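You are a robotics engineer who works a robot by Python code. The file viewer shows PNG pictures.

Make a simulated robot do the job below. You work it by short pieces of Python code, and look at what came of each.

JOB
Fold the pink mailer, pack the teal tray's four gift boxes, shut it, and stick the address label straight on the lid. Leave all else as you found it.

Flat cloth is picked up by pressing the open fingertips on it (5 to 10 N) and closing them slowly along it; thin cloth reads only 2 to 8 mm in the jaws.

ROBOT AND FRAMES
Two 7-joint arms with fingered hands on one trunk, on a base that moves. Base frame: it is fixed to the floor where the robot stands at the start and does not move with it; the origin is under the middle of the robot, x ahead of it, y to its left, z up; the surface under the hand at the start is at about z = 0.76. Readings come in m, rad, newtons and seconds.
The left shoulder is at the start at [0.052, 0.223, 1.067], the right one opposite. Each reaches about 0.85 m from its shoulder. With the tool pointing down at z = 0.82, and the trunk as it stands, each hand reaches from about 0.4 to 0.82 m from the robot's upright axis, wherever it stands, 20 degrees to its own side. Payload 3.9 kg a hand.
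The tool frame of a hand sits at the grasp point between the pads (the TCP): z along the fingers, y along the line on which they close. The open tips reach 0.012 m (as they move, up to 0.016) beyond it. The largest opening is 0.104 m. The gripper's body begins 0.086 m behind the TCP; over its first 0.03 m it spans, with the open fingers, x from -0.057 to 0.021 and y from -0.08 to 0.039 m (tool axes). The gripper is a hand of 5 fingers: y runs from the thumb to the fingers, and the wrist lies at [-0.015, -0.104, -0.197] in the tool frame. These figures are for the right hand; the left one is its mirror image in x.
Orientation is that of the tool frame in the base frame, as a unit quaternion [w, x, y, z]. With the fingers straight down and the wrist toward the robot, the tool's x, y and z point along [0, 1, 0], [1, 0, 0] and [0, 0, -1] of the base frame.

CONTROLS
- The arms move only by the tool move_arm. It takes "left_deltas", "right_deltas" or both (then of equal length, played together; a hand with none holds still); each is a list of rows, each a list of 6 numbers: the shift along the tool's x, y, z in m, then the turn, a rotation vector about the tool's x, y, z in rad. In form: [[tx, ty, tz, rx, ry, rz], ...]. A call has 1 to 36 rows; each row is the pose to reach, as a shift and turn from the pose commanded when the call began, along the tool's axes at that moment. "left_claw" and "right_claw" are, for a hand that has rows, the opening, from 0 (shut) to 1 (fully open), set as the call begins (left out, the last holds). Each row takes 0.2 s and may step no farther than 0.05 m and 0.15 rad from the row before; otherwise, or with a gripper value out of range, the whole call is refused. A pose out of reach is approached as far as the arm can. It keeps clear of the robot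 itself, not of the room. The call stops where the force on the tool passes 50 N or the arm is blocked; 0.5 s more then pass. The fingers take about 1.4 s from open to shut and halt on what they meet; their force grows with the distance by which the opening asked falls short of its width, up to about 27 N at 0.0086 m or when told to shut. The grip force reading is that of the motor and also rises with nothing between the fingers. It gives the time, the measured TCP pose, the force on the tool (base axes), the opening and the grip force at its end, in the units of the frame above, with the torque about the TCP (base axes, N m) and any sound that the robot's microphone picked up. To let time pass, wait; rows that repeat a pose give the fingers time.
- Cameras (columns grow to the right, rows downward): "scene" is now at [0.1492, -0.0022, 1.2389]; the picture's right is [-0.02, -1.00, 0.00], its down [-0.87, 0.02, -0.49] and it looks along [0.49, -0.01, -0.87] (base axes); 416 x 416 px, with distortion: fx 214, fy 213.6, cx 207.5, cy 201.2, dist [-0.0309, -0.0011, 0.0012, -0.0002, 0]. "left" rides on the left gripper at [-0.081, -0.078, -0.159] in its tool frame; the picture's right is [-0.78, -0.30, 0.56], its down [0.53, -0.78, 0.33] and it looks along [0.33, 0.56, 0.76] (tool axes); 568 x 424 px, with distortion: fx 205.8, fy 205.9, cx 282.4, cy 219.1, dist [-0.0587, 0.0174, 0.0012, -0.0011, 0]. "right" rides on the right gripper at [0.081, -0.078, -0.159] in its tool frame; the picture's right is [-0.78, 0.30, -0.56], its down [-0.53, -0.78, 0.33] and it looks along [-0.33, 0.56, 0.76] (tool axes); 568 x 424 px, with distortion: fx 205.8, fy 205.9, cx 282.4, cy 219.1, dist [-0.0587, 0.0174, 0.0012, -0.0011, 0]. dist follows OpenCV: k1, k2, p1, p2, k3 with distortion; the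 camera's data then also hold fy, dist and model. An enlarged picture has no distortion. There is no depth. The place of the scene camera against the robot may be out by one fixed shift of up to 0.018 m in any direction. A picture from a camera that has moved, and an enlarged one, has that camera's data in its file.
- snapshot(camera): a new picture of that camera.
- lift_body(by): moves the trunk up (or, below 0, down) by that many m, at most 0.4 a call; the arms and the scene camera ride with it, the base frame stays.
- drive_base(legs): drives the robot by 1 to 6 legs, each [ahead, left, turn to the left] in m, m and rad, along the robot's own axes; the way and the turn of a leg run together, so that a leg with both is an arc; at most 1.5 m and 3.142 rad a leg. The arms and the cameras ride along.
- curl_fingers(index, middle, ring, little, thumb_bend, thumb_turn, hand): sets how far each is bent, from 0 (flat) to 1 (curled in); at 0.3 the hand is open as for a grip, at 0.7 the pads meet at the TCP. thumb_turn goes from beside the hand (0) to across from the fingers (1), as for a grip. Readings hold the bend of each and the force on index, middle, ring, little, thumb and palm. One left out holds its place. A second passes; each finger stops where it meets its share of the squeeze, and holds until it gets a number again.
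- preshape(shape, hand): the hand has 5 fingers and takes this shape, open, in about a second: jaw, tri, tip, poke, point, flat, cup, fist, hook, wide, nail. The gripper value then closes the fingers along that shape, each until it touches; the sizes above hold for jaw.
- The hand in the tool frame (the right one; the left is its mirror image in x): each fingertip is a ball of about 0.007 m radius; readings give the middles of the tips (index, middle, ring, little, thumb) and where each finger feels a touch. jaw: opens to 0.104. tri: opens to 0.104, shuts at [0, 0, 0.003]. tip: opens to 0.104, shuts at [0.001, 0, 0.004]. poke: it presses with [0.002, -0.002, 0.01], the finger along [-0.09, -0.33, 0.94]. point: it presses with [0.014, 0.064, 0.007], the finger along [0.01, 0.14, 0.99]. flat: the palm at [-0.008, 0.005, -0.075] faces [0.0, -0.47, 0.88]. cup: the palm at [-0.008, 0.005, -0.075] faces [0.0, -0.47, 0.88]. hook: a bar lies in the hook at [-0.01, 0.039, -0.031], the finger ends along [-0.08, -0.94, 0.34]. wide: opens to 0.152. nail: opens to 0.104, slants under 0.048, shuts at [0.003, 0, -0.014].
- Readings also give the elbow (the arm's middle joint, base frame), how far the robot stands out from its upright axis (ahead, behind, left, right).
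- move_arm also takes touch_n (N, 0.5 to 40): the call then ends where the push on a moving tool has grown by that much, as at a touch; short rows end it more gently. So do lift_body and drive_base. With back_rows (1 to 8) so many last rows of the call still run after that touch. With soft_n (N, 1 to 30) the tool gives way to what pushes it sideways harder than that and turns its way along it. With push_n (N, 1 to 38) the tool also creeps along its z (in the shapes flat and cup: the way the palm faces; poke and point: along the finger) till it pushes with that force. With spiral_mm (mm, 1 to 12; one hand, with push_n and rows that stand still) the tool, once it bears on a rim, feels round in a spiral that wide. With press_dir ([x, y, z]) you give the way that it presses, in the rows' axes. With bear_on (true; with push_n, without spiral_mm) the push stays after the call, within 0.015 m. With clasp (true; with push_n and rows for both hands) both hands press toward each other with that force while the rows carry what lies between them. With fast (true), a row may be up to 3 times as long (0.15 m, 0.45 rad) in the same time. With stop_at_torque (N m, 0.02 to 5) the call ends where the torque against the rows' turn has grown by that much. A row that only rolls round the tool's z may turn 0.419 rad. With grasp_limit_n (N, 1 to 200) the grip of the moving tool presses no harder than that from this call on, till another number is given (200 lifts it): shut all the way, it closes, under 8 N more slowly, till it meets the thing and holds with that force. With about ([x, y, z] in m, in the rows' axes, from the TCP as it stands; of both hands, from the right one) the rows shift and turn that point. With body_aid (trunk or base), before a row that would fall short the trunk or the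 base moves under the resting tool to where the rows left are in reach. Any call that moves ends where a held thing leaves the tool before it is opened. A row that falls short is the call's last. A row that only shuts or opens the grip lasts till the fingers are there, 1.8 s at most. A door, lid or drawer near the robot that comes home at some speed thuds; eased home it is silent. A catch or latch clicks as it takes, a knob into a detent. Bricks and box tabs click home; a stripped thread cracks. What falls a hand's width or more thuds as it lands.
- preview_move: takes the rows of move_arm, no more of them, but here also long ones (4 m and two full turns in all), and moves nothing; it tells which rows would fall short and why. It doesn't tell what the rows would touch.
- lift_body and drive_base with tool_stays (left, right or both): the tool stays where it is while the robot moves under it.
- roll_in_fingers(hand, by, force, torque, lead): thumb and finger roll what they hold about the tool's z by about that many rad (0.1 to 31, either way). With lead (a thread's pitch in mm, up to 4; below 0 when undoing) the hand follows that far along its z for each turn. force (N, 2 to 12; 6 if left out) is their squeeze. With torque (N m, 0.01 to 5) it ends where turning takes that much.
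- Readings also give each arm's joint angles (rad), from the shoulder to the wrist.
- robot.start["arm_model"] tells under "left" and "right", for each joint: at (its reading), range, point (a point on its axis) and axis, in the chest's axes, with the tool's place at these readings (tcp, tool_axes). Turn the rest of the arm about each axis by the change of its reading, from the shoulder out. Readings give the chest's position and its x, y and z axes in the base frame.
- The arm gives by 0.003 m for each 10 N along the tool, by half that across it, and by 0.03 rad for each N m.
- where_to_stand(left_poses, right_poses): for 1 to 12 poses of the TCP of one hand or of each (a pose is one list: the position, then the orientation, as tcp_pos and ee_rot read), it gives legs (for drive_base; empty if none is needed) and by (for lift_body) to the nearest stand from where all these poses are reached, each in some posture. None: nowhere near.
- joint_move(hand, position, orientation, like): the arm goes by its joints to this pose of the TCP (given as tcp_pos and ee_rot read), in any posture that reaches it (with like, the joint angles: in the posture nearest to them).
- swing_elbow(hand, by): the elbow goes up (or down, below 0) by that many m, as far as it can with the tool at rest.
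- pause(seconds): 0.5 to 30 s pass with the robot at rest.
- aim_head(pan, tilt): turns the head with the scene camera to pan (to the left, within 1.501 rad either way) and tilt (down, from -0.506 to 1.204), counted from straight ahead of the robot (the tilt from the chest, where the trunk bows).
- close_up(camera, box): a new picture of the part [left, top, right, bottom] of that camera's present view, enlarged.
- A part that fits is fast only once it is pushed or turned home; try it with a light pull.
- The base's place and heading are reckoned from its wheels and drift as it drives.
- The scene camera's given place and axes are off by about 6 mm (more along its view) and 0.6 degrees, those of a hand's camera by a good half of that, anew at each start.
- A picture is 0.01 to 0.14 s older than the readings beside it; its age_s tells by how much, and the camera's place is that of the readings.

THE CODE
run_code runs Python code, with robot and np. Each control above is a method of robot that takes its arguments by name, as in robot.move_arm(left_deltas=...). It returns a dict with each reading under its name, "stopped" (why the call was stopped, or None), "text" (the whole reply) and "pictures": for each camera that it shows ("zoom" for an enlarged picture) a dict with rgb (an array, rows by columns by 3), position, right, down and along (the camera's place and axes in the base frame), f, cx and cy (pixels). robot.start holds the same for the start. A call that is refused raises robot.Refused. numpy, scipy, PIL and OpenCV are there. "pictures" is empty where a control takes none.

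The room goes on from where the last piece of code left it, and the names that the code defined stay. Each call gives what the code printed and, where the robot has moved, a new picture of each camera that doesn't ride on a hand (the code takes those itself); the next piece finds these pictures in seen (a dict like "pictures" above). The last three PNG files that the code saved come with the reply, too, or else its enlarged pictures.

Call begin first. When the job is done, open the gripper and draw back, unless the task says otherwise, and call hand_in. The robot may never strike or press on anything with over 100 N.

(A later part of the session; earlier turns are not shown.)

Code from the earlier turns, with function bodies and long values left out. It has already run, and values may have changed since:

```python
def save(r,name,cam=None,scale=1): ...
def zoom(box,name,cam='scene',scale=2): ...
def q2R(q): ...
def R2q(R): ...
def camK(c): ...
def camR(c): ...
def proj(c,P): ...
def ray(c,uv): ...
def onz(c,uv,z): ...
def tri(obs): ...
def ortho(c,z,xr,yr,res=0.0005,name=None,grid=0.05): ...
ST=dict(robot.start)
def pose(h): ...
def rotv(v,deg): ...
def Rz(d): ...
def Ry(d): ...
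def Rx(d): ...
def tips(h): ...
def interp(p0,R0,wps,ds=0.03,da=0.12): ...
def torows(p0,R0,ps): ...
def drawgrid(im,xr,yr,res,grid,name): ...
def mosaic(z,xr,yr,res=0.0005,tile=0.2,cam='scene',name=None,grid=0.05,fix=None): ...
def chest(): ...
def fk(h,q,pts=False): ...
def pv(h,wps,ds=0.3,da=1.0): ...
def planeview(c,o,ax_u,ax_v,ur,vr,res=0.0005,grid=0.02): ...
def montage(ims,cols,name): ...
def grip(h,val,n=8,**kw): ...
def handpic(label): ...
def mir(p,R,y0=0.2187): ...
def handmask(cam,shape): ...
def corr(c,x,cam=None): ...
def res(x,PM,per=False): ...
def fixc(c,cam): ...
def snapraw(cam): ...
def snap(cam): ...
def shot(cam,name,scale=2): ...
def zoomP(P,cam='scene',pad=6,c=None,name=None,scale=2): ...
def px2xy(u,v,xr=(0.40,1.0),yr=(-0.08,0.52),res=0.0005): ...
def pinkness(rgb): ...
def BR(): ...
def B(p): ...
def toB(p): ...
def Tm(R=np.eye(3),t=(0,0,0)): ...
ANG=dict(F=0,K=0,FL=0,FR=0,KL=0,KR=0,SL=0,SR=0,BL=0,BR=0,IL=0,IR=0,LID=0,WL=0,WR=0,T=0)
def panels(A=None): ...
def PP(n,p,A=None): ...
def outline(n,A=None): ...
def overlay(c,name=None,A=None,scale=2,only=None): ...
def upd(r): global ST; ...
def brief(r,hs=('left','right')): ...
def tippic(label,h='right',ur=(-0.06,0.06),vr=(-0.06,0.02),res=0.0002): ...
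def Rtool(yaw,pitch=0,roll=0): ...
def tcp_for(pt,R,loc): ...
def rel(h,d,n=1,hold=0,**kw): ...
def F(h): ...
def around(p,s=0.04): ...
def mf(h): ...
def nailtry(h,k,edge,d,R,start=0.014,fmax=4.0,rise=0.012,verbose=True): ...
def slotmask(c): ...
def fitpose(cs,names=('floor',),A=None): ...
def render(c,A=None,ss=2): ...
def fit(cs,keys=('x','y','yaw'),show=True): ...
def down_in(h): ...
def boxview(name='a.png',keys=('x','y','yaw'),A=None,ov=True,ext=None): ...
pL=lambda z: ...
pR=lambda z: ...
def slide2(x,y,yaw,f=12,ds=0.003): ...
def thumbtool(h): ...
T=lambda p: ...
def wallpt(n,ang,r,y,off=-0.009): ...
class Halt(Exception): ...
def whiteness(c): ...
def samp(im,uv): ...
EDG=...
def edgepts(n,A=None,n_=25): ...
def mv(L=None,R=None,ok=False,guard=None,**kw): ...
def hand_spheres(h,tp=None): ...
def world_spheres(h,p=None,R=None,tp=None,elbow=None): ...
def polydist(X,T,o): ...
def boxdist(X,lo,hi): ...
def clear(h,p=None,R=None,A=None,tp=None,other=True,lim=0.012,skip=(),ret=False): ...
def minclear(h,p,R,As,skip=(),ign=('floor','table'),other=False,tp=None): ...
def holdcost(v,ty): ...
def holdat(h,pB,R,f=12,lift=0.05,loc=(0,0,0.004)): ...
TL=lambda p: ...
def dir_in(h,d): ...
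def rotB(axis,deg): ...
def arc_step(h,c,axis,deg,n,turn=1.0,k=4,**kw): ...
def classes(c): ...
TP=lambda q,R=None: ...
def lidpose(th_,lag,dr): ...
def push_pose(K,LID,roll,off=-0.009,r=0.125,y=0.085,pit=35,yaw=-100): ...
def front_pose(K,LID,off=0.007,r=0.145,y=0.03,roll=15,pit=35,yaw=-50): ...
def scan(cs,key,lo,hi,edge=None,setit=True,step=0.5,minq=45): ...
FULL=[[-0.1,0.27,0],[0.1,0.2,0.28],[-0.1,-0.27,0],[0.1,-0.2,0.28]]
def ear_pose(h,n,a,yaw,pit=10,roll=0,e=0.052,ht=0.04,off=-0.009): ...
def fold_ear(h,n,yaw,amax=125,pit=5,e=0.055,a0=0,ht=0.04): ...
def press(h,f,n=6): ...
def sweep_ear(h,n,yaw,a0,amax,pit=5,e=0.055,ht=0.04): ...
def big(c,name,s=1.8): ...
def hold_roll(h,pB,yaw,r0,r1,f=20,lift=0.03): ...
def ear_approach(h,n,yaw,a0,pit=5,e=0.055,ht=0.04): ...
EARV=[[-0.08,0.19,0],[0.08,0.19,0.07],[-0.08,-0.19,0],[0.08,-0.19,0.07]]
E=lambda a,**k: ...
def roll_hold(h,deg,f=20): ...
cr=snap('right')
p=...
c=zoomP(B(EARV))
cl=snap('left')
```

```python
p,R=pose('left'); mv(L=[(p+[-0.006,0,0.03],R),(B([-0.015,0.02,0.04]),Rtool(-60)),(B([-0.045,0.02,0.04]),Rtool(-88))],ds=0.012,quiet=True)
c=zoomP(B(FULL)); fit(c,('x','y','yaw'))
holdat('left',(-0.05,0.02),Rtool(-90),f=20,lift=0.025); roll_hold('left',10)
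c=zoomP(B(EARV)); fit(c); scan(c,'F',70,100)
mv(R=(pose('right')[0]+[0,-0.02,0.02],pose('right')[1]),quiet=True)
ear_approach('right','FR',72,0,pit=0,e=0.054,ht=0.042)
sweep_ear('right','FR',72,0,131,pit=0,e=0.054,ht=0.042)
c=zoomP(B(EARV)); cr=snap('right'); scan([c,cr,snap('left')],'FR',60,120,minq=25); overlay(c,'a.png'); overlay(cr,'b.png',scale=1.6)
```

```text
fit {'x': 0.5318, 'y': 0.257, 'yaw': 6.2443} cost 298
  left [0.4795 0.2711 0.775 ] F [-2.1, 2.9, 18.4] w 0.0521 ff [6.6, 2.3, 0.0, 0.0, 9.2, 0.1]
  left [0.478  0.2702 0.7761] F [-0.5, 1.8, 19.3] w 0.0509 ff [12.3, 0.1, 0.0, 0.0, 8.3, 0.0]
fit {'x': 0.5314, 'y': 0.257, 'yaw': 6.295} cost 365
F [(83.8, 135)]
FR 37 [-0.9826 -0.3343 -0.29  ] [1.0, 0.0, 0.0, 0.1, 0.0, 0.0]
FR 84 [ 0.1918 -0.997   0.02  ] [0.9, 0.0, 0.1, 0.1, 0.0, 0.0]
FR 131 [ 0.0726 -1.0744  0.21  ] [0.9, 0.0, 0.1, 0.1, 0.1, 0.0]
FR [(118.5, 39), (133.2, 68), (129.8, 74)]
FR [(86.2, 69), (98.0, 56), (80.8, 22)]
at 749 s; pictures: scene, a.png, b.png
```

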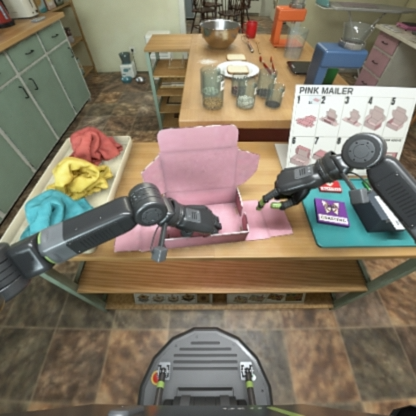

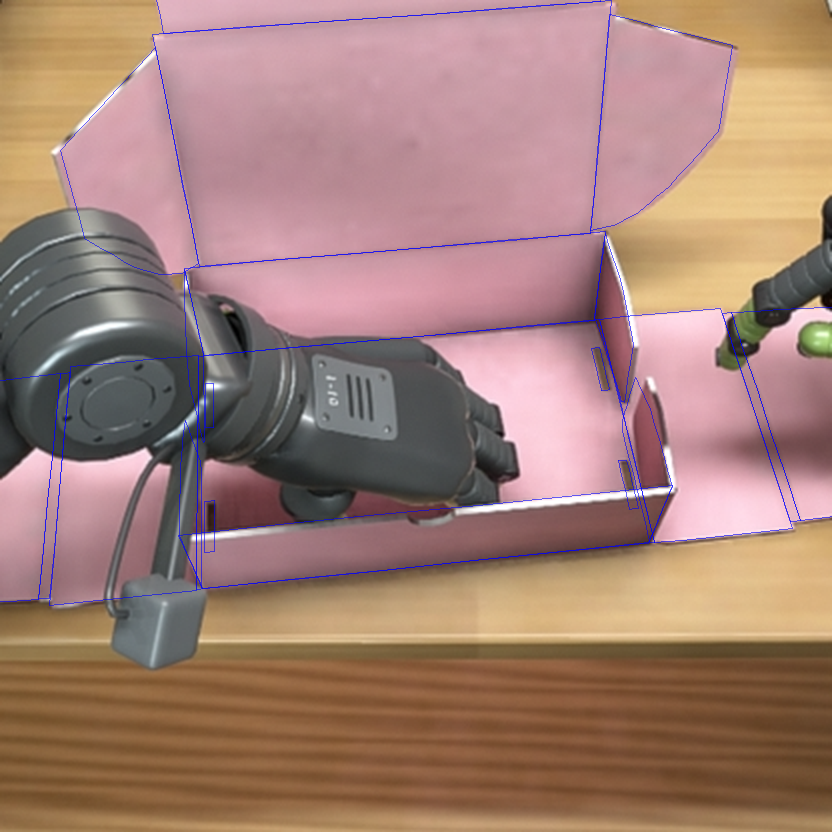

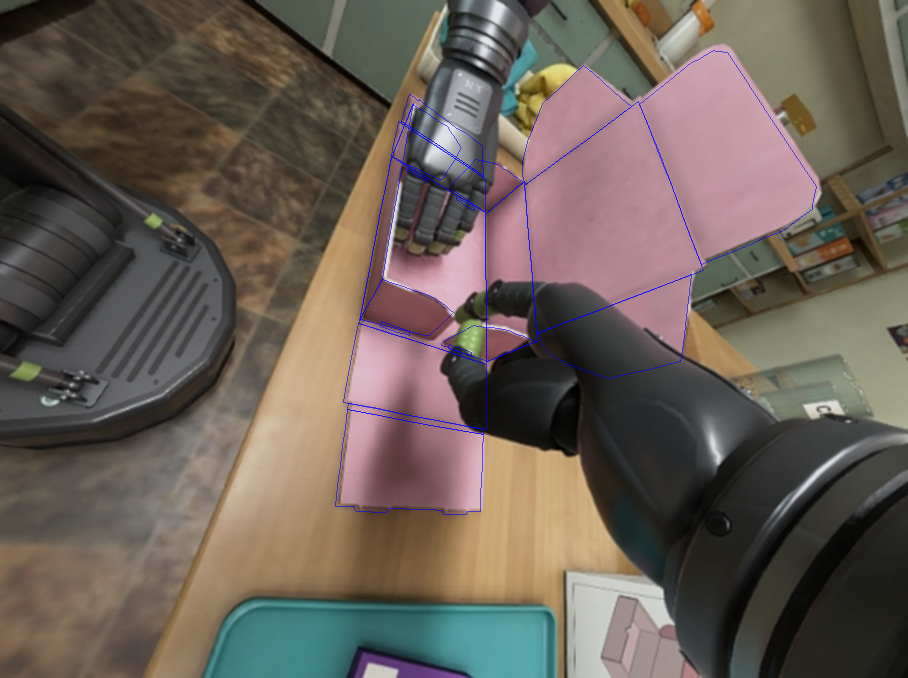

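```python
E=lambda a,**k:ear_pose('right','FR',a,72,0,**{**dict(e=0.054,ht=0.042),**k})
mv(R=[E(78,off=-0.02)]+[E(a) for a in(88,100,110,120,128,135)]+[E(a) for a in(120,105,88)]+[E(78,off=-0.02),E(78,off=-0.02,ht=0.1)],ds=0.008,guard=6,quiet=True)
mv(R=(B([0,-0.25,0.1]),Rtool(72,8)),ds=0.02,quiet=True)
thumbtool('right'); upd(robot.curl_fingers(index=0.97,hand='right')); th=np.array(ST['right_fingertips'][4])
p,R=pose('left'); mv(L=[(p+[0.008,0,0.03],Rtool(-88)),(B([-0.02,0.03,0.04]),Rtool(-60)),(B([-0.005,0.04,0.04]),Rtool(-35))],ds=0.012,quiet=True)
c=zoomP(B(FULL)); fit(c,('x','y','yaw','K','LID'))
R=Rtool(-35); clear('left',tcp_for(B([-0.005,0.04,0.009]),R,(0,0,0.004)),R,lim=0.02)
holdat('left',(-0.005,0.04),Rtool(-35),f=20,lift=0.025)
c=zoomP(B(EARV)); fit(c); scan(c,'F',70,100); cl=snap('left'); cr=snap('right')
for n in('FR','KR'): scan([c,cl,cr],n,70,110,minq=40)
overlay(c,'a.png'); overlay(cl,'b.png',scale=1.6); overlay(cr,'c.png',scale=1.6)
```

```text
[[0.0047, -0.0106, -0.0516], [-0.0087, -0.0042, -0.0471], [-0.0247, -0.0069, -0.0546], [-0.036, -0.0083, -0.0623], [0.0001, -0.0336, -0.0115]] [0.96, 0.93, 0.95, 0.96, 0.38, 1.0]
fit {'x': 0.5325, 'y': 0.2575, 'yaw': 6.0043, 'K': 85.0142, 'LID': -1.9506} cost 177
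left reach 0.410 [(2, 'floor', 'tip0'), (4, 'table', 'tip0'), (19, 'K', 'tip3')]
  left [0.525  0.2965 0.7747] F [-1.0, 3.9, 19.3] w 0.053 ff [4.7, 1.3, 0.0, 0.0, 13.3, 0.0]
fit {'x': 0.5317, 'y': 0.2574, 'yaw': 6.179} cost 336
F [(83.0, 138)]
FR [(89.5, 25), (83.8, 49), (103.0, 81)]
KR [(88.0, 159), (86.8, 158), (92.5, 53)]
at 775 s; pictures: scene, a.png, b.png, c.png
```

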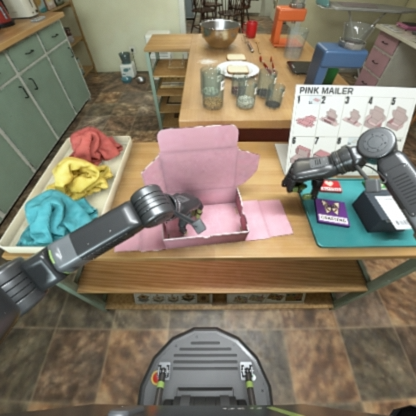

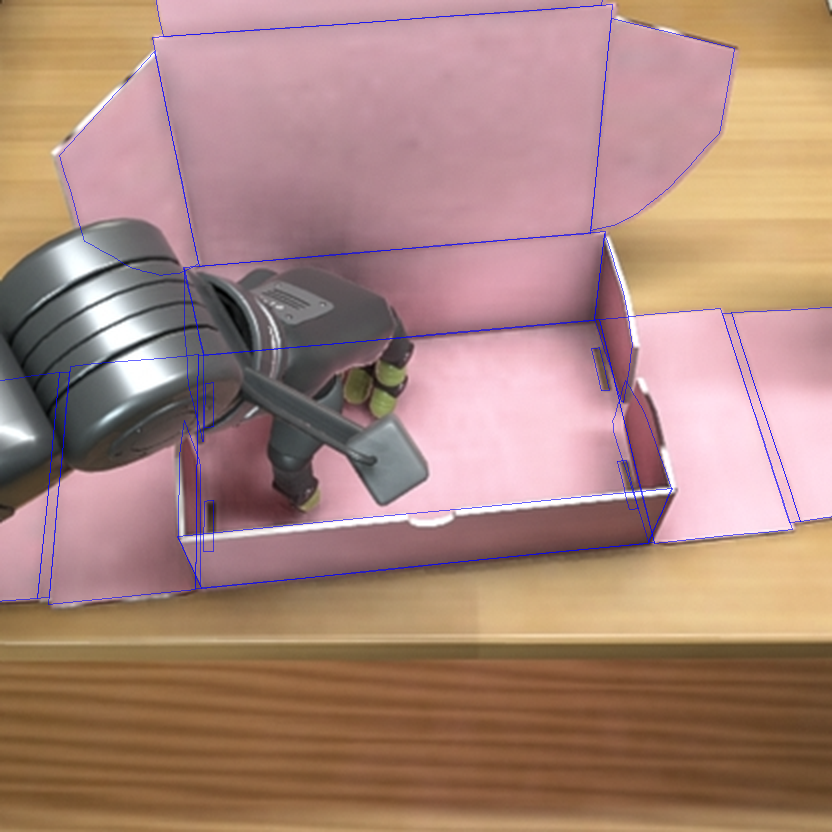

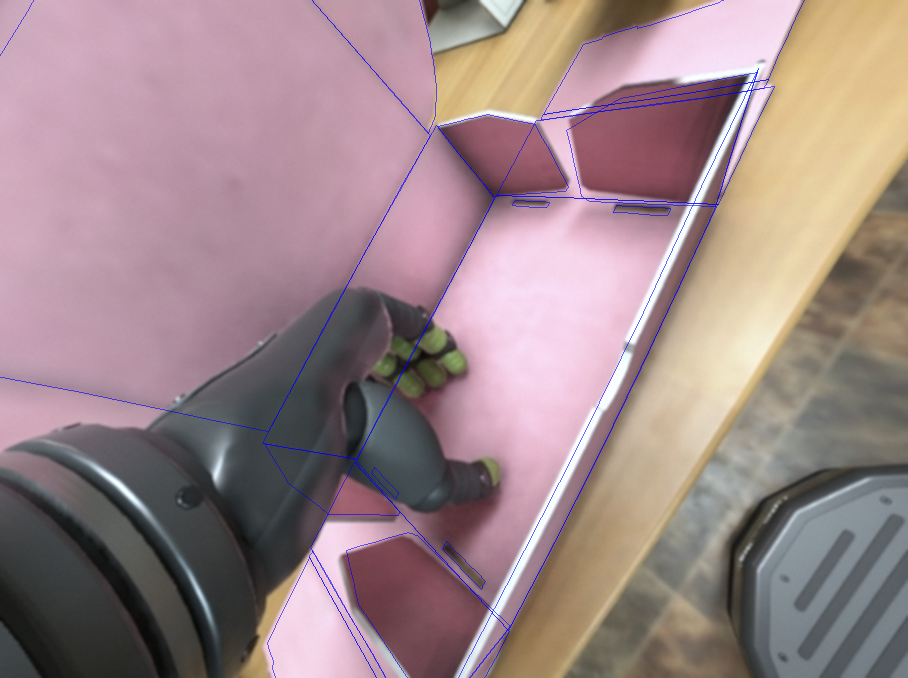

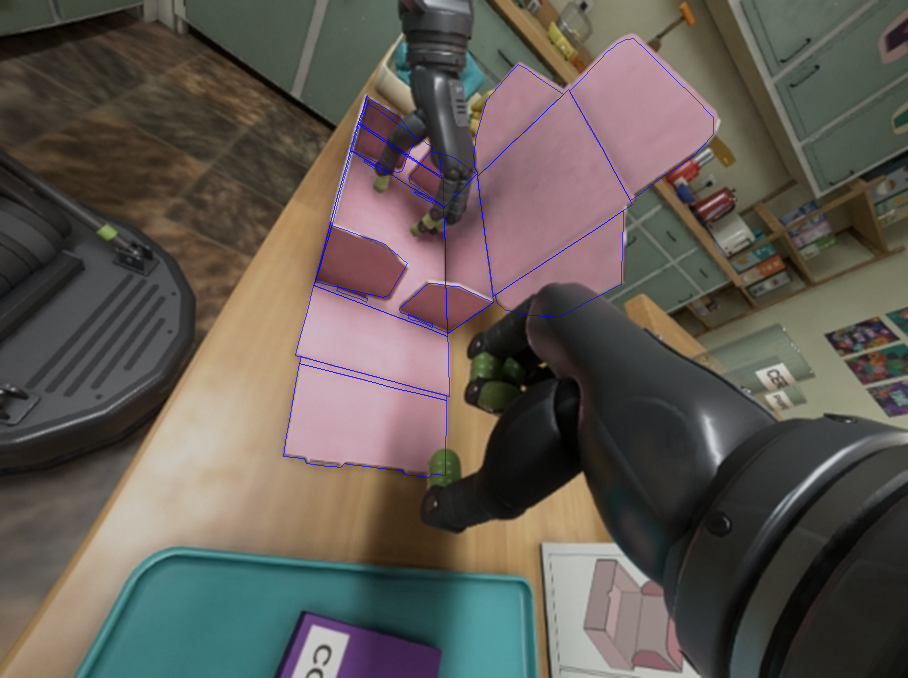

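```python
ANG.update(FR=89,KR=88)
Rt=Rtool(40,5); T=lambda p:(tcp_for(p,Rt,th),Rt)
clear('right',*T(wallpt('F',92,0.058,0.08)),A={'F':92},lim=0.02)
mv(R=[T(B([-0.11,-0.15,0.12])),T(B([-0.108,-0.08,0.10])),T(B([-0.108,-0.08,0.058]))],ds=0.02,quiet=True)
mv(R=[T(wallpt('F',85,0.058,0.08)),T(wallpt('F',91,0.058,0.08))],ds=0.004,guard=4,hold=2); 
mv(R=[T(B([-0.105,-0.08,0.06])),T(B([-0.105,-0.09,0.11]))],ds=0.012,quiet=True)
c=zoomP(B(EARV)); scan(c,'F',70,100)
Rt=Rtool(72,8); ey=BR()[:,1]; ex=BR()[:,0]
clear('right',*T(B([0,-0.281,0.007])),lim=0.03)
mv(R=[T(B([-0.05,-0.27,0.11])),T(B([0,-0.281,0.06])),T(B([0,-0.281,0.02]))],ds=0.02,hold=1,quiet=True)
mv(R=T(B([0,-0.281,0.0])),ds=0.003,touch_n=1.5); print(toB(tips('right')[4]))
for i in range(10):
    rel('right',ey*0.002,1,hold=3,push_n=2.0,press_dir=down_in('right')); print(toB(tips('right')[4]),mf('right')@BR(),ST['right_finger forces'][4])
    if mf('right')@ey<-2.2 or toB(tips('right')[4])[1]>-0.262: break
zoomP(around(tips('right')[4],0.035),'right',name='a.png',scale=1.5)
```

```text
right reach 0.365 [(0, 'F', 'tip4')]
  right [0.4848 0.1931 0.8137] F [-0.9, 0.0, -0.3] w 0.0333 ff [0.0, 0.0, 0.0, 0.0, 0.5, 0.0]
F [(91.2, 140)]
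right reach 0.536 [(3, 'table', 'tip4'), (9, 'tray', 'th'), (12, 'IR', 'tip4')]
stopped in row 7 (right hand): the force on the tool changed by as much as was asked; the commanded pose now lies on the row's line, as far along as the tool got
  right [0.5682 0.0121 0.7615] F [1.3, -0.3, 0.1] w 0.0329 ff [0.1, 0.0, 0.0, 0.1, 0.1, 0.2]
[-0.0009 -0.2809  0.0071]
[ 0.0001 -0.2798  0.0068] [ 0.0431 -1.1815  2.63  ] 2.6
[-0.0003 -0.277   0.0057] [-0.1468 -0.4267  2.28  ] 1.9
[-0.001  -0.2774  0.0066] [-0.211  -0.7416  1.75  ] 1.9
[ 0.0003 -0.2742  0.0058] [ 0.069  -0.5707  2.04  ] 2.1
[-0.0002 -0.2713  0.0058] [ 0.1944 -0.8056  2.4   ] 1.9
[ 0.0001 -0.271   0.0052] [ 0.2893 -0.7656  2.06  ] 2.1
[ 0.     -0.2691  0.0063] [ 0.1426 -0.8201  2.05  ] 1.6
[-0.0007 -0.2693  0.0052] [-0.3385 -2.9407  2.86  ] 4.5
at 798 s; pictures: scene, a.png
```

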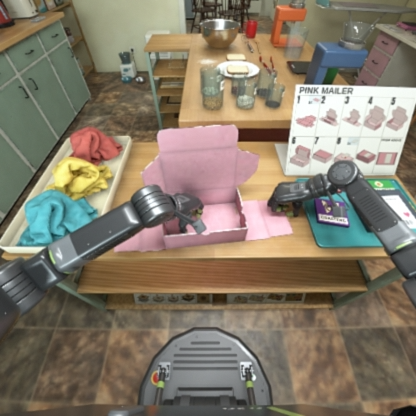

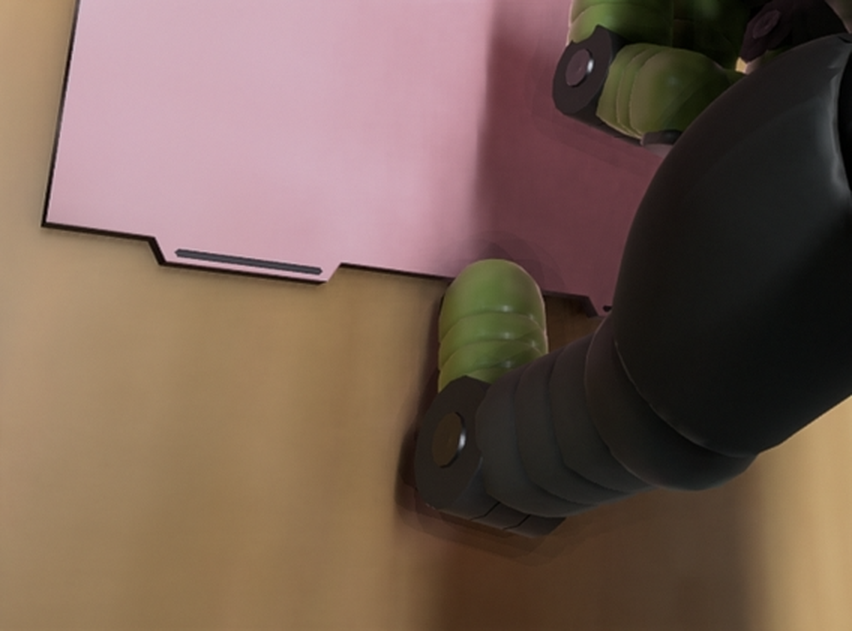

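```python
for i in range(9):
    rel('right',[0,0,0.007],6,hold=2,push_n=3.0,press_dir=dir_in('right',ey)); q=toB(tips('right')[4]); print(q,mf('right')@BR(),ST['right_finger forces'])
    if ST['right_finger forces'][4]<0.4 or q[1]>-0.235: break
SV=[[-0.08,-0.28,0],[0.08,-0.28,0.1],[-0.08,-0.08,0],[0.08,-0.08,0.14],[-0.08,-0.28,0.1]]
c=zoomP(B(SV)); big(c,'a.png',2); big(zoomP(B(SV),'right'),'b.png',1.5)
```

```text
[-0.0008 -0.2694  0.0118] [-0.0045 -2.7354 -0.04  ] [0.1, 0.0, 0.0, 0.0, 3.1, 0.0]
[-0.0017 -0.2686  0.0175] [-0.1372 -3.0328 -0.13  ] [0.1, 0.1, 0.1, 0.1, 3.0, 0.1]
[ 0.0003 -0.2671  0.0245] [-0.1141 -2.633  -0.29  ] [0.0, 0.0, 0.1, 0.0, 1.8, 0.0]
[ 0.0004 -0.2673  0.0336] [-0.0578 -2.2066 -0.18  ] [0.0, 0.1, 0.0, 0.0, 2.4, 0.1]
[ 0.0009 -0.2621  0.041 ] [0.2926 0.0086 0.32  ] [0.0, 0.1, 0.0, 0.0, 0.1, 0.0]
at 808 s; pictures: scene, a.png, b.png
```

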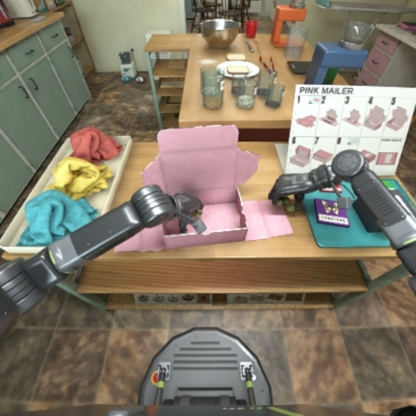

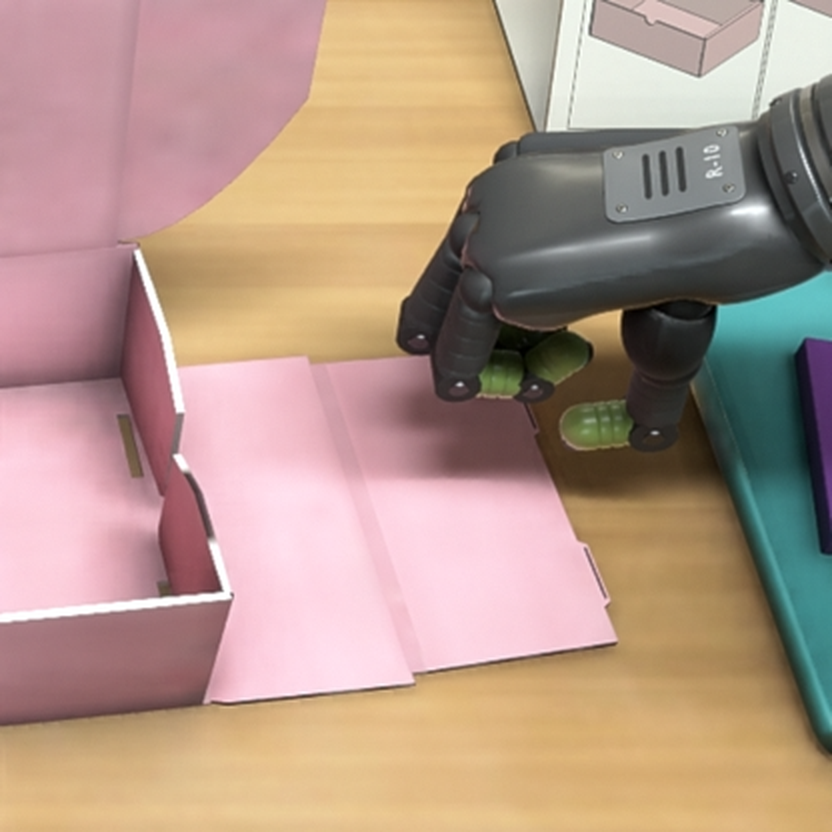

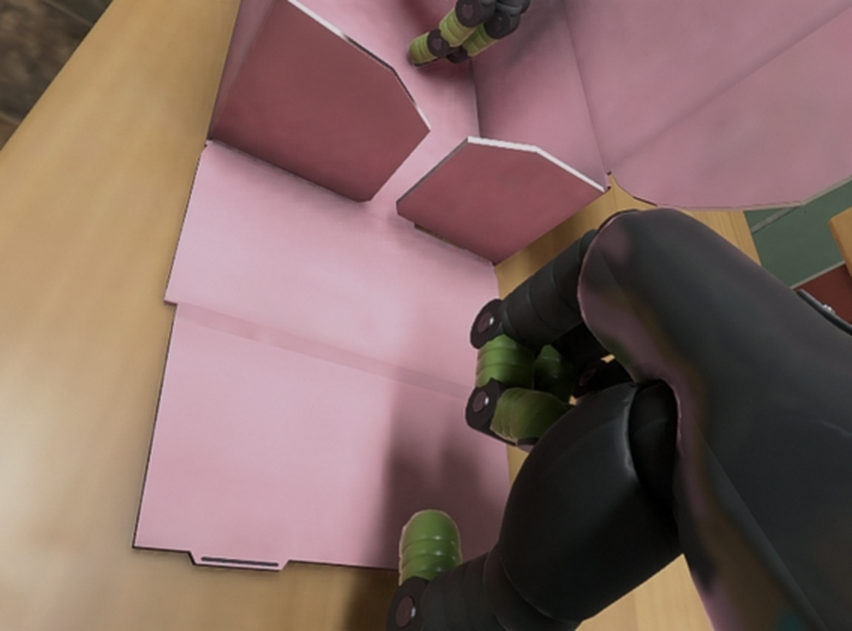

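```python
def side_nail(h,s,R,fpush=4.0,H=0.075):
    key='L' if h=='left' else 'R'; loc=np.array(ST[h+'_fingertips'][4]); T_=lambda p:(tcp_for(p,R,loc),R); d=-s*BR()[:,1]
    mv(**{key:[T_(B([0,s*0.278,max(0.03,toB(tips(h)[4])[2])])),T_(B([0,s*0.278,0.02]))]},ds=0.015,hold=1,quiet=True)
    mv(**{key:T_(B([0,s*0.278,0.0]))},ds=0.003,touch_n=1.5,quiet=True)
    for i in range(12):
        rel(h,d*0.002,1,hold=3,push_n=2.0,press_dir=down_in(h))
        if mf(h)@d<-2.4 or s*toB(tips(h)[4])[1]<0.262: break
    print('edge',toB(tips(h)[4]),mf(h)@BR())
    hh=0
    for dh in(0.012,0.012,0.012,0.012,0.010,0.010,0.008):
        p,R0=pose(h); t=p+R0@loc; ps=[]
        n=int(dh/0.0015)
        for i in range(1,n+1):
            h1=hh+dh*i/n; R1=rotB([s*-1,0,0],(h1-hh)*200)@R0
            ps.append((t+[0,0,h1-hh]+d*(h1**2-hh**2)/0.22-R1@loc,R1))
        rows=torows(p,R0,ps); rows+=[rows[-1]]*2
        r=upd(robot.move_arm(**{h+'_deltas':rows},push_n=fpush if hh<0.03 else 3.0,press_dir=dir_in(h,d))); hh+=dh
        q=toB(tips(h)[4]); print(q,mf(h)@BR(),ST[h+'_finger forces'],r['stopped'])
        if ST[h+'_finger forces'][4]<0.35 or hh>=H or r['stopped']: break
side_nail('right',-1,Rtool(72,8))
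c=zoomP(B(SV)); big(c,'a.png',2); big(zoomP(B(SV),'right'),'b.png',1.5)
```

```text
edge [ 0.0007 -0.2689  0.0051] [ 0.209  -3.6437  2.41  ]
[ 0.     -0.2678  0.0158] [ 0.8451 -3.622   0.27  ] [0.0, 0.1, 0.0, 0.0, 6.2, 0.1] None
[-0.0002 -0.2643  0.0284] [ 0.3646 -3.6002  0.11  ] [0.0, 0.0, 0.0, 0.1, 5.3, 0.0] None
[-0.     -0.2606  0.0403] [ 0.0715 -3.0555  0.11  ] [0.1, 0.1, 0.0, 0.0, 5.1, 0.0] None
[ 0.0009 -0.2578  0.0515] [ 0.1421 -2.2182  0.51  ] [0.0, 0.0, 0.0, 0.0, 3.3, 0.0] None
[ 0.0009 -0.2543  0.0633] [ 0.611  -1.6956 -0.03  ] [0.0, 0.0, 0.0, 0.0, 3.4, 0.0] None
[-0.0017 -0.2495  0.0747] [ 0.5503 -1.6991  0.02  ] [0.0, 0.0, 0.0, 0.0, 3.3, 0.0] None
[ 0.0003 -0.2443  0.0828] [-0.4449 -1.2293 -0.08  ] [0.0, 0.1, 0.0, 0.0, 2.4, 0.1] None
at 833 s; pictures: scene, a.png, b.png
```

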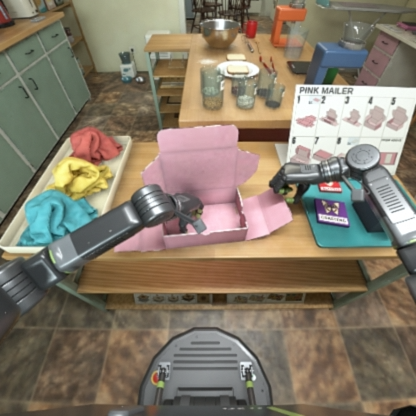

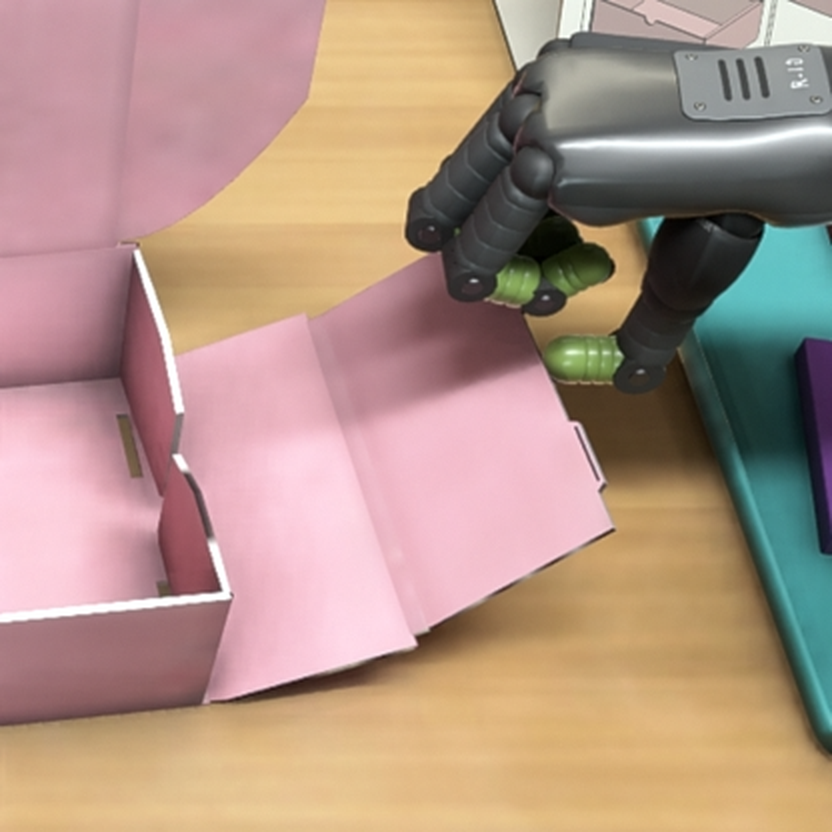

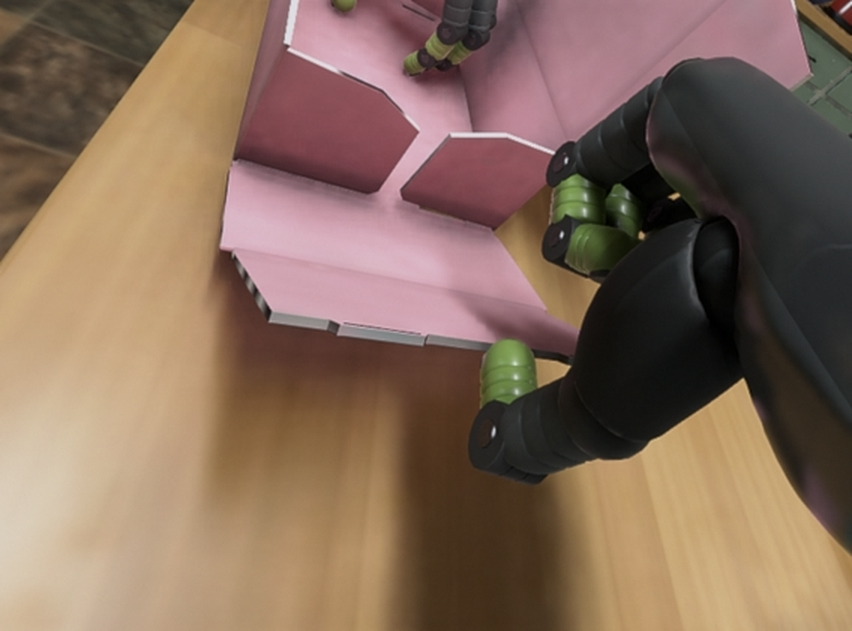

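```python
Rt=pose('right')[1]
EDG['IRs']=None
def side_state(n,cs):
    """fit outer wall angle and the total bend at the bridge from the white cut edges"""
    ws=[whiteness(c) for c in cs]; best=(-1e9,0,0); Z={}
    def score(S,b):
        A={'S'+n:S,'B'+n:b/2,'I'+n:b/2}; P=panels(A); pts=[]
        for nm,segs in(('I'+n,[((.07,-.066),(.07,.066)),((0,-.069),(.07,-.066)),((0,.069),(.07,.066))]),('S'+n,[((0,-.073),(.072,-.073)),((0,.073),(.072,.073))])):
            T_=P[nm][0]
            for a,b_ in segs:
                q=np.linspace(a,b_,14); pts.append(np.c_[q,np.full(14,-0.001)]@T_[:3,:3].T+T_[:3,3])
        X=np.concatenate(pts); t=0
        for c,w in zip(cs,ws):
            v,ok=samp(w,proj(c,X)); t+=np.where(ok,np.clip(v,-20,200),-20).mean()
        return t
    return score
for y,z in((-0.228,0.093),(-0.21,0.101),(-0.19,0.108),(-0.168,0.116)):
    mv(R=(tcp_for(B([0,y,z]),Rt,th),Rt),ds=0.004,guard=6,hold=2,quiet=True); print(toB(tips('right')[4]),mf('right')@BR(),ST['right_finger forces'])
c=zoomP(B(SV)); overlay(c,'a.png',{'SR':50,'BR':22,'IR':22}); overlay(zoomP(B(SV),'left'),'b.png',{'SR':50,'BR':22,'IR':22},1.5); overlay(zoomP(B(SV),'right'),'c.png',{'SR':50,'BR':22,'IR':22},1.5)
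```

```text
[ 0.0002 -0.2312  0.0937] [ 0.6986 -3.3949  1.86  ] [0.0, 0.1, 0.1, 0.0, 3.4, 0.0]
[-0.0006 -0.2102  0.1011] [-0.1624 -2.3361  1.51  ] [0.0, 0.0, 0.0, 0.0, 2.5, 0.0]
[ 0.0005 -0.1894  0.1066] [-0.144  -1.4228  0.8   ] [0.0, 0.1, 0.0, 0.0, 1.6, 0.0]
[-0.002  -0.1683  0.1169] [ 0.4224 -1.7657 -0.04  ] [0.0, 0.0, 0.1, 0.0, 1.5, 0.1]
at 841 s; pictures: scene, a.png, b.png, c.png
```

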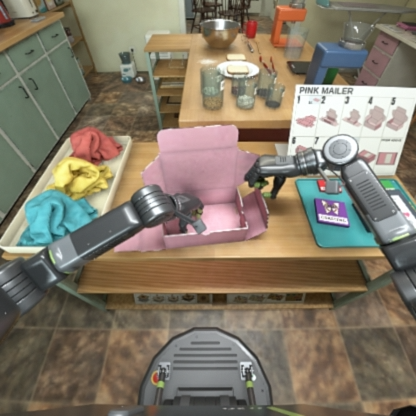

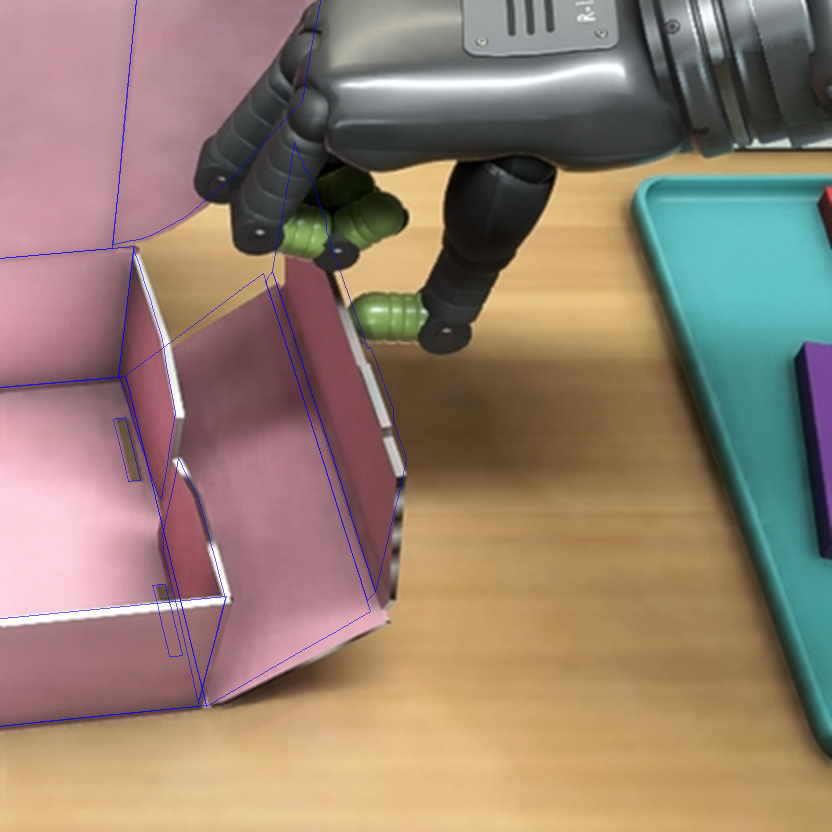

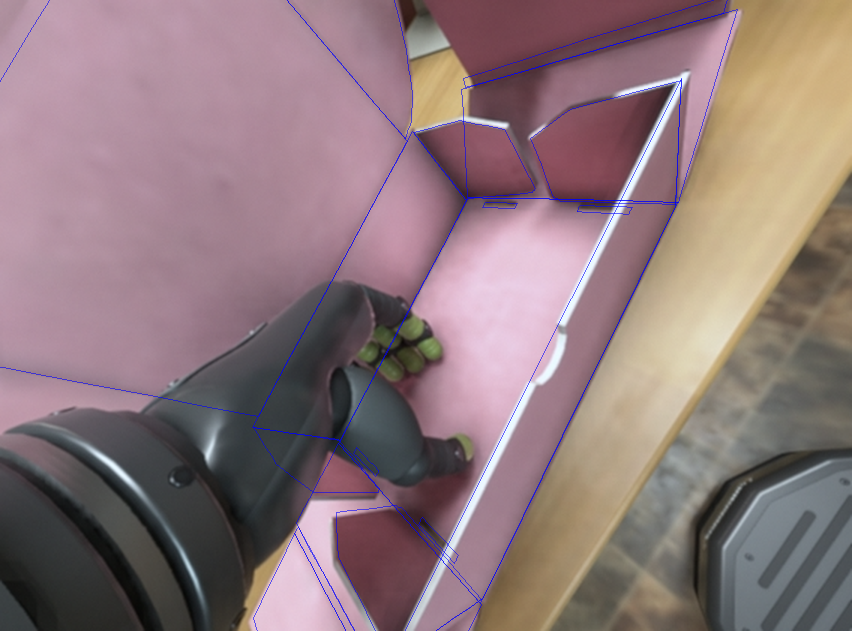

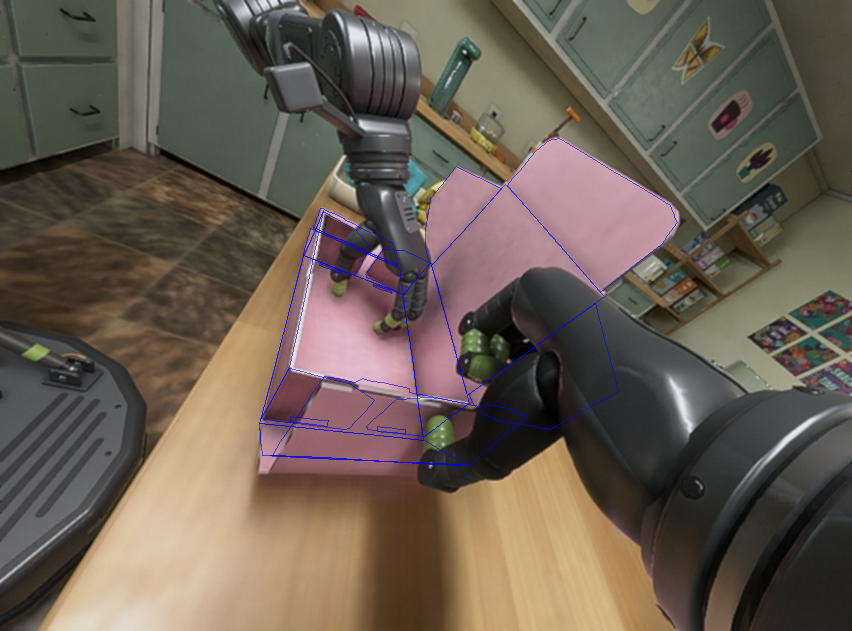

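```python
def side_pt(n,S,b,r,x=0,off=-0.009):
    return PP('I'+n,[r,(x if n=='R' else -x),off],{'S'+n:S,'B'+n:b/2,'I'+n:b/2})
print(toB(side_pt('R',90,55,0.058,0.01)))
Rt2=Rtool(82,22)
for S,b in((55,55),(75,55),(90,55),(90,75),(90,90),(90,105)):
    q=side_pt('R',S,b,0.058,-0.008); print(S,b,toB(q),end=' '); clear('right',tcp_for(q,Rt2,th),Rt2,{'SR':S,'BR':b/2,'IR':b/2},lim=0.025,skip=('tip4',))
```

```text
[ 0.01   -0.0711  0.1175]
55 55 [-0.008  -0.1466  0.122 ] right reach 0.482 [(13, 'IR', 'th')]
75 55 [-0.008  -0.1031  0.1251] right reach 0.473 [(12, 'IR', 'th')]
90 55 [-0.008  -0.0711  0.1175] right reach 0.472 [(9, 'IR', 'th')]
90 75 [-0.008  -0.059   0.1001] right reach 0.476 [(5, 'IR', 'th')]
90 90 [-0.008  -0.0541  0.0849] right reach 0.481 [(1, 'IR', 'th'), (16, 'other:palm', 'f1'), (21, 'BR', 'th')]
90 105 [-0.008  -0.0533  0.069 ] right reach 0.486 [(-4, 'IR', 'th'), (4, 'other:palm', 'f1'), (15, 'BR', 'th'), (20, 'SR', 'th'), (24, 'FR', 'th')]
at 841 s; pictures: none, as the robot has not moved
```

```python
for S,b,R_ in((55,55,Rtool(76,22)),(70,55,Rtool(80,22)),(82,55,Rt2),(90,58,Rt2),(90,72,Rt2),(90,85,Rtool(82,16))):
    q=side_pt('R',S,b,0.058,-0.004)
    mv(R=(tcp_for(q,R_,th),R_),ds=0.004,guard=5,hold=2,quiet=True); print(S,b,toB(tips('right')[4]),mf('right')@BR(),ST['right_finger forces'])
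A={'SR':90,'BR':42,'IR':42}
SV=[[-0.08,-0.2,0],[0.08,-0.2,0.1],[-0.08,-0.02,0],[0.08,-0.02,0.14],[-0.08,-0.2,0.1]]
c=zoomP(B(SV)); overlay(c,'a.png',A); overlay(zoomP(B(SV),'left'),'b.png',A,1.5); overlay(zoomP(B(SV),'right'),'c.png',A,1.5)
```

```text
55 55 [-0.0026 -0.1477  0.1209] [-0.0531 -1.1409  0.35  ] [0.0, 0.1, 0.1, 0.0, 1.2, 0.0]
70 55 [-0.0053 -0.1138  0.1266] [ 0.5961 -0.7183  0.29  ] [0.0, 0.0, 0.1, 0.0, 0.9, 0.0]
82 55 [-0.0034 -0.0887  0.1235] [-0.1533 -0.8585  0.02  ] [0.0, 0.0, 0.1, 0.1, 0.7, 0.0]
90 58 [-0.0036 -0.0683  0.115 ] [ 0.0952 -1.2576  1.12  ] [0.0, 0.0, 0.0, 0.0, 1.3, 0.0]
90 72 [-0.0025 -0.0612  0.1029] [ 0.0563 -1.1528  1.05  ] [0.1, 0.0, 0.1, 0.0, 1.5, 0.0]
90 85 [-0.0057 -0.0553  0.0909] [ 0.4938 -0.4558  1.35  ] [0.0, 0.0, 0.1, 0.1, 1.4, 0.0]
at 853 s; pictures: scene, a.png, b.png, c.png
```

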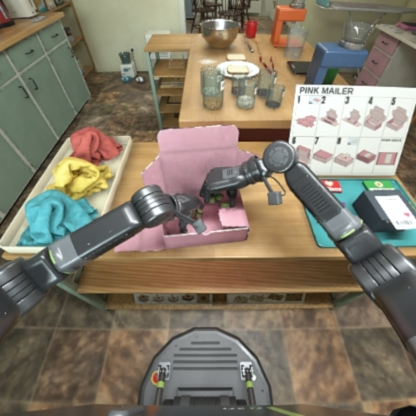

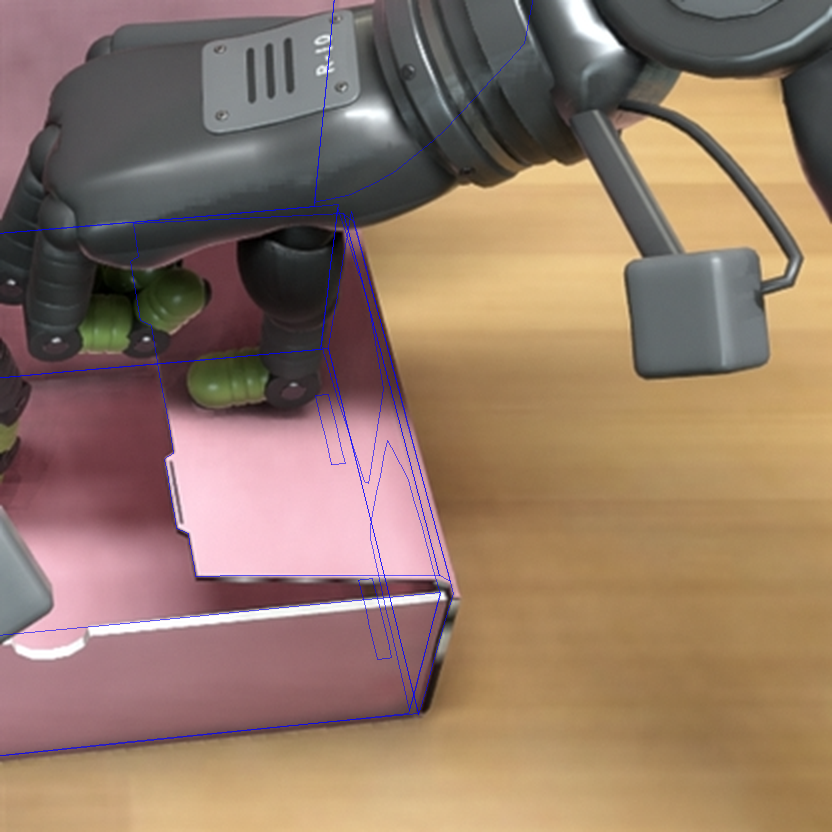

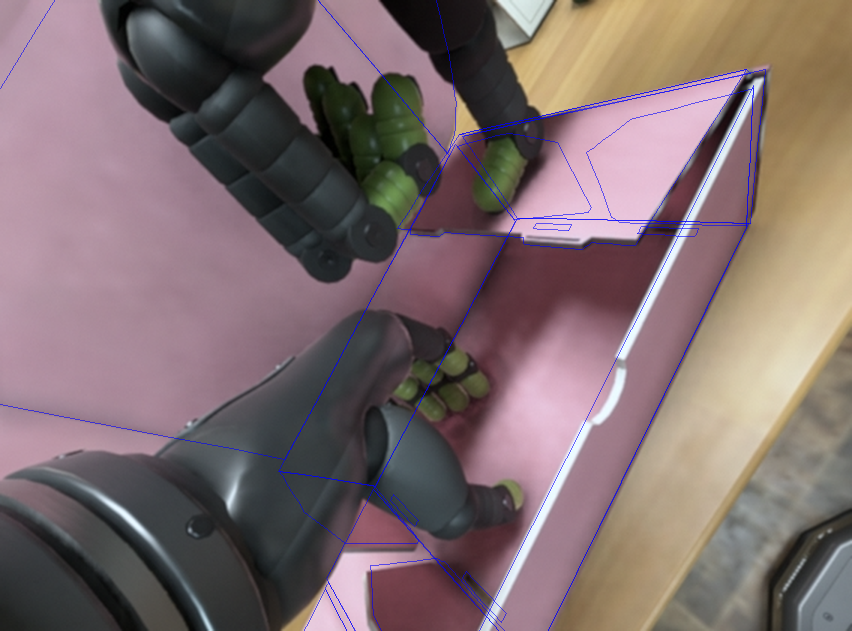

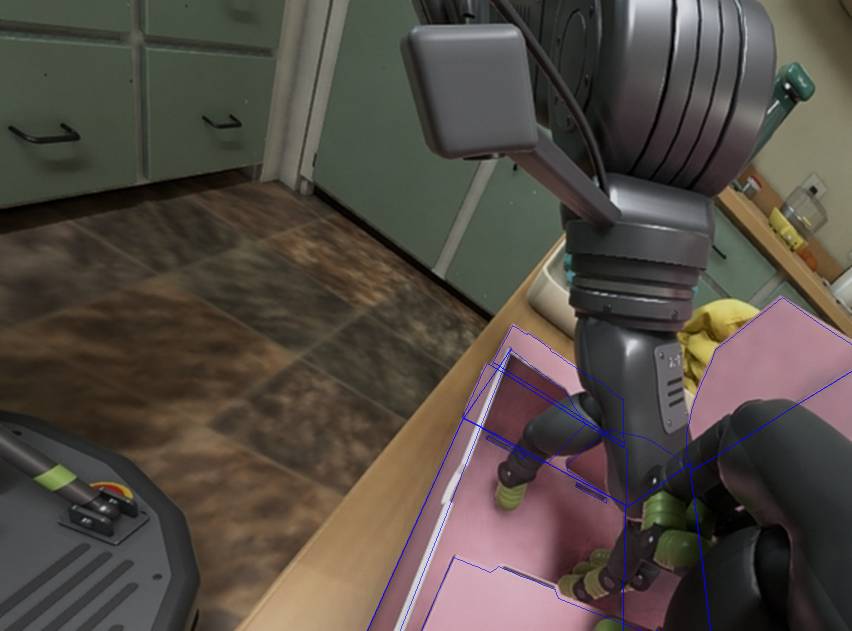

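```python
W=[(tcp_for(side_pt('R',S,b,0.06,-0.004),Rt2,th),Rt2) for S,b in((90,65),(85,45),(70,35),(55,30),(45,25))]
mv(R=W,ds=0.006,guard=5,hold=1); print(ST['right_finger forces'])
p,R=pose('right'); mv(R=[(p-BR()[:,1]*0.02+[0,0,0.005],R),(p-BR()[:,1]*0.03+[0,0,0.05],Rtool(85,10))],ds=0.01)
upd(robot.preshape(shape='jaw',hand='right')); upd(robot.pause(seconds=1.0)); print(ST['right_fingertips'])
SV2=[[-0.08,-0.24,0],[0.08,-0.24,0.14],[-0.08,-0.06,0],[0.08,-0.06,0.14],[-0.08,-0.24,0.14]]
def side_fit(n,cs,Sr=(30,100),br=(0,185),ds=3):
    sc=side_state(n,cs); best=max((sc(S,b),S,b) for S in np.arange(*Sr,ds) for b in np.arange(*br,ds*1.5))
    best=max((sc(S,b),S,b) for S in best[1]+np.arange(-3,3.1,1) for b in best[2]+np.arange(-5,5.1,1))
    print('side',n,np.round(best,1)); ANG.update({'S'+n:best[1],'B'+n:best[2]/2,'I'+n:best[2]/2})
c=zoomP(B(SV2)); cr=zoomP(B(SV2),'right'); side_fit('R',[c,cr],(30,90),(0,70)); overlay(c,'a.png'); overlay(cr,'b.png',scale=1.5)
```

```text
right [0.5515 0.0952 0.8725] F [0.0, -0.6, 0.2] w 0.0329 ff [0.0, 0.0, 0.0, 0.0, 0.0, 0.1]
[0.0, 0.0, 0.0, 0.0, 0.0, 0.1]
  right [0.5537 0.0644 0.9221] F [0.1, 0.8, -0.6] w 0.0329 ff [0.0, 0.0, 0.1, 0.0, 0.0, 0.1]
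[[0.006, 0.0558, 0.0036], [-0.0107, 0.059, 0.0047], [-0.0278, 0.0606, 0.0002], [-0.0437, 0.0572, -0.0193], [-0.0005, -0.0594, 0.0015]]
side R [95.8 68.  43.5]
at 865 s; pictures: scene, a.png, b.png
```

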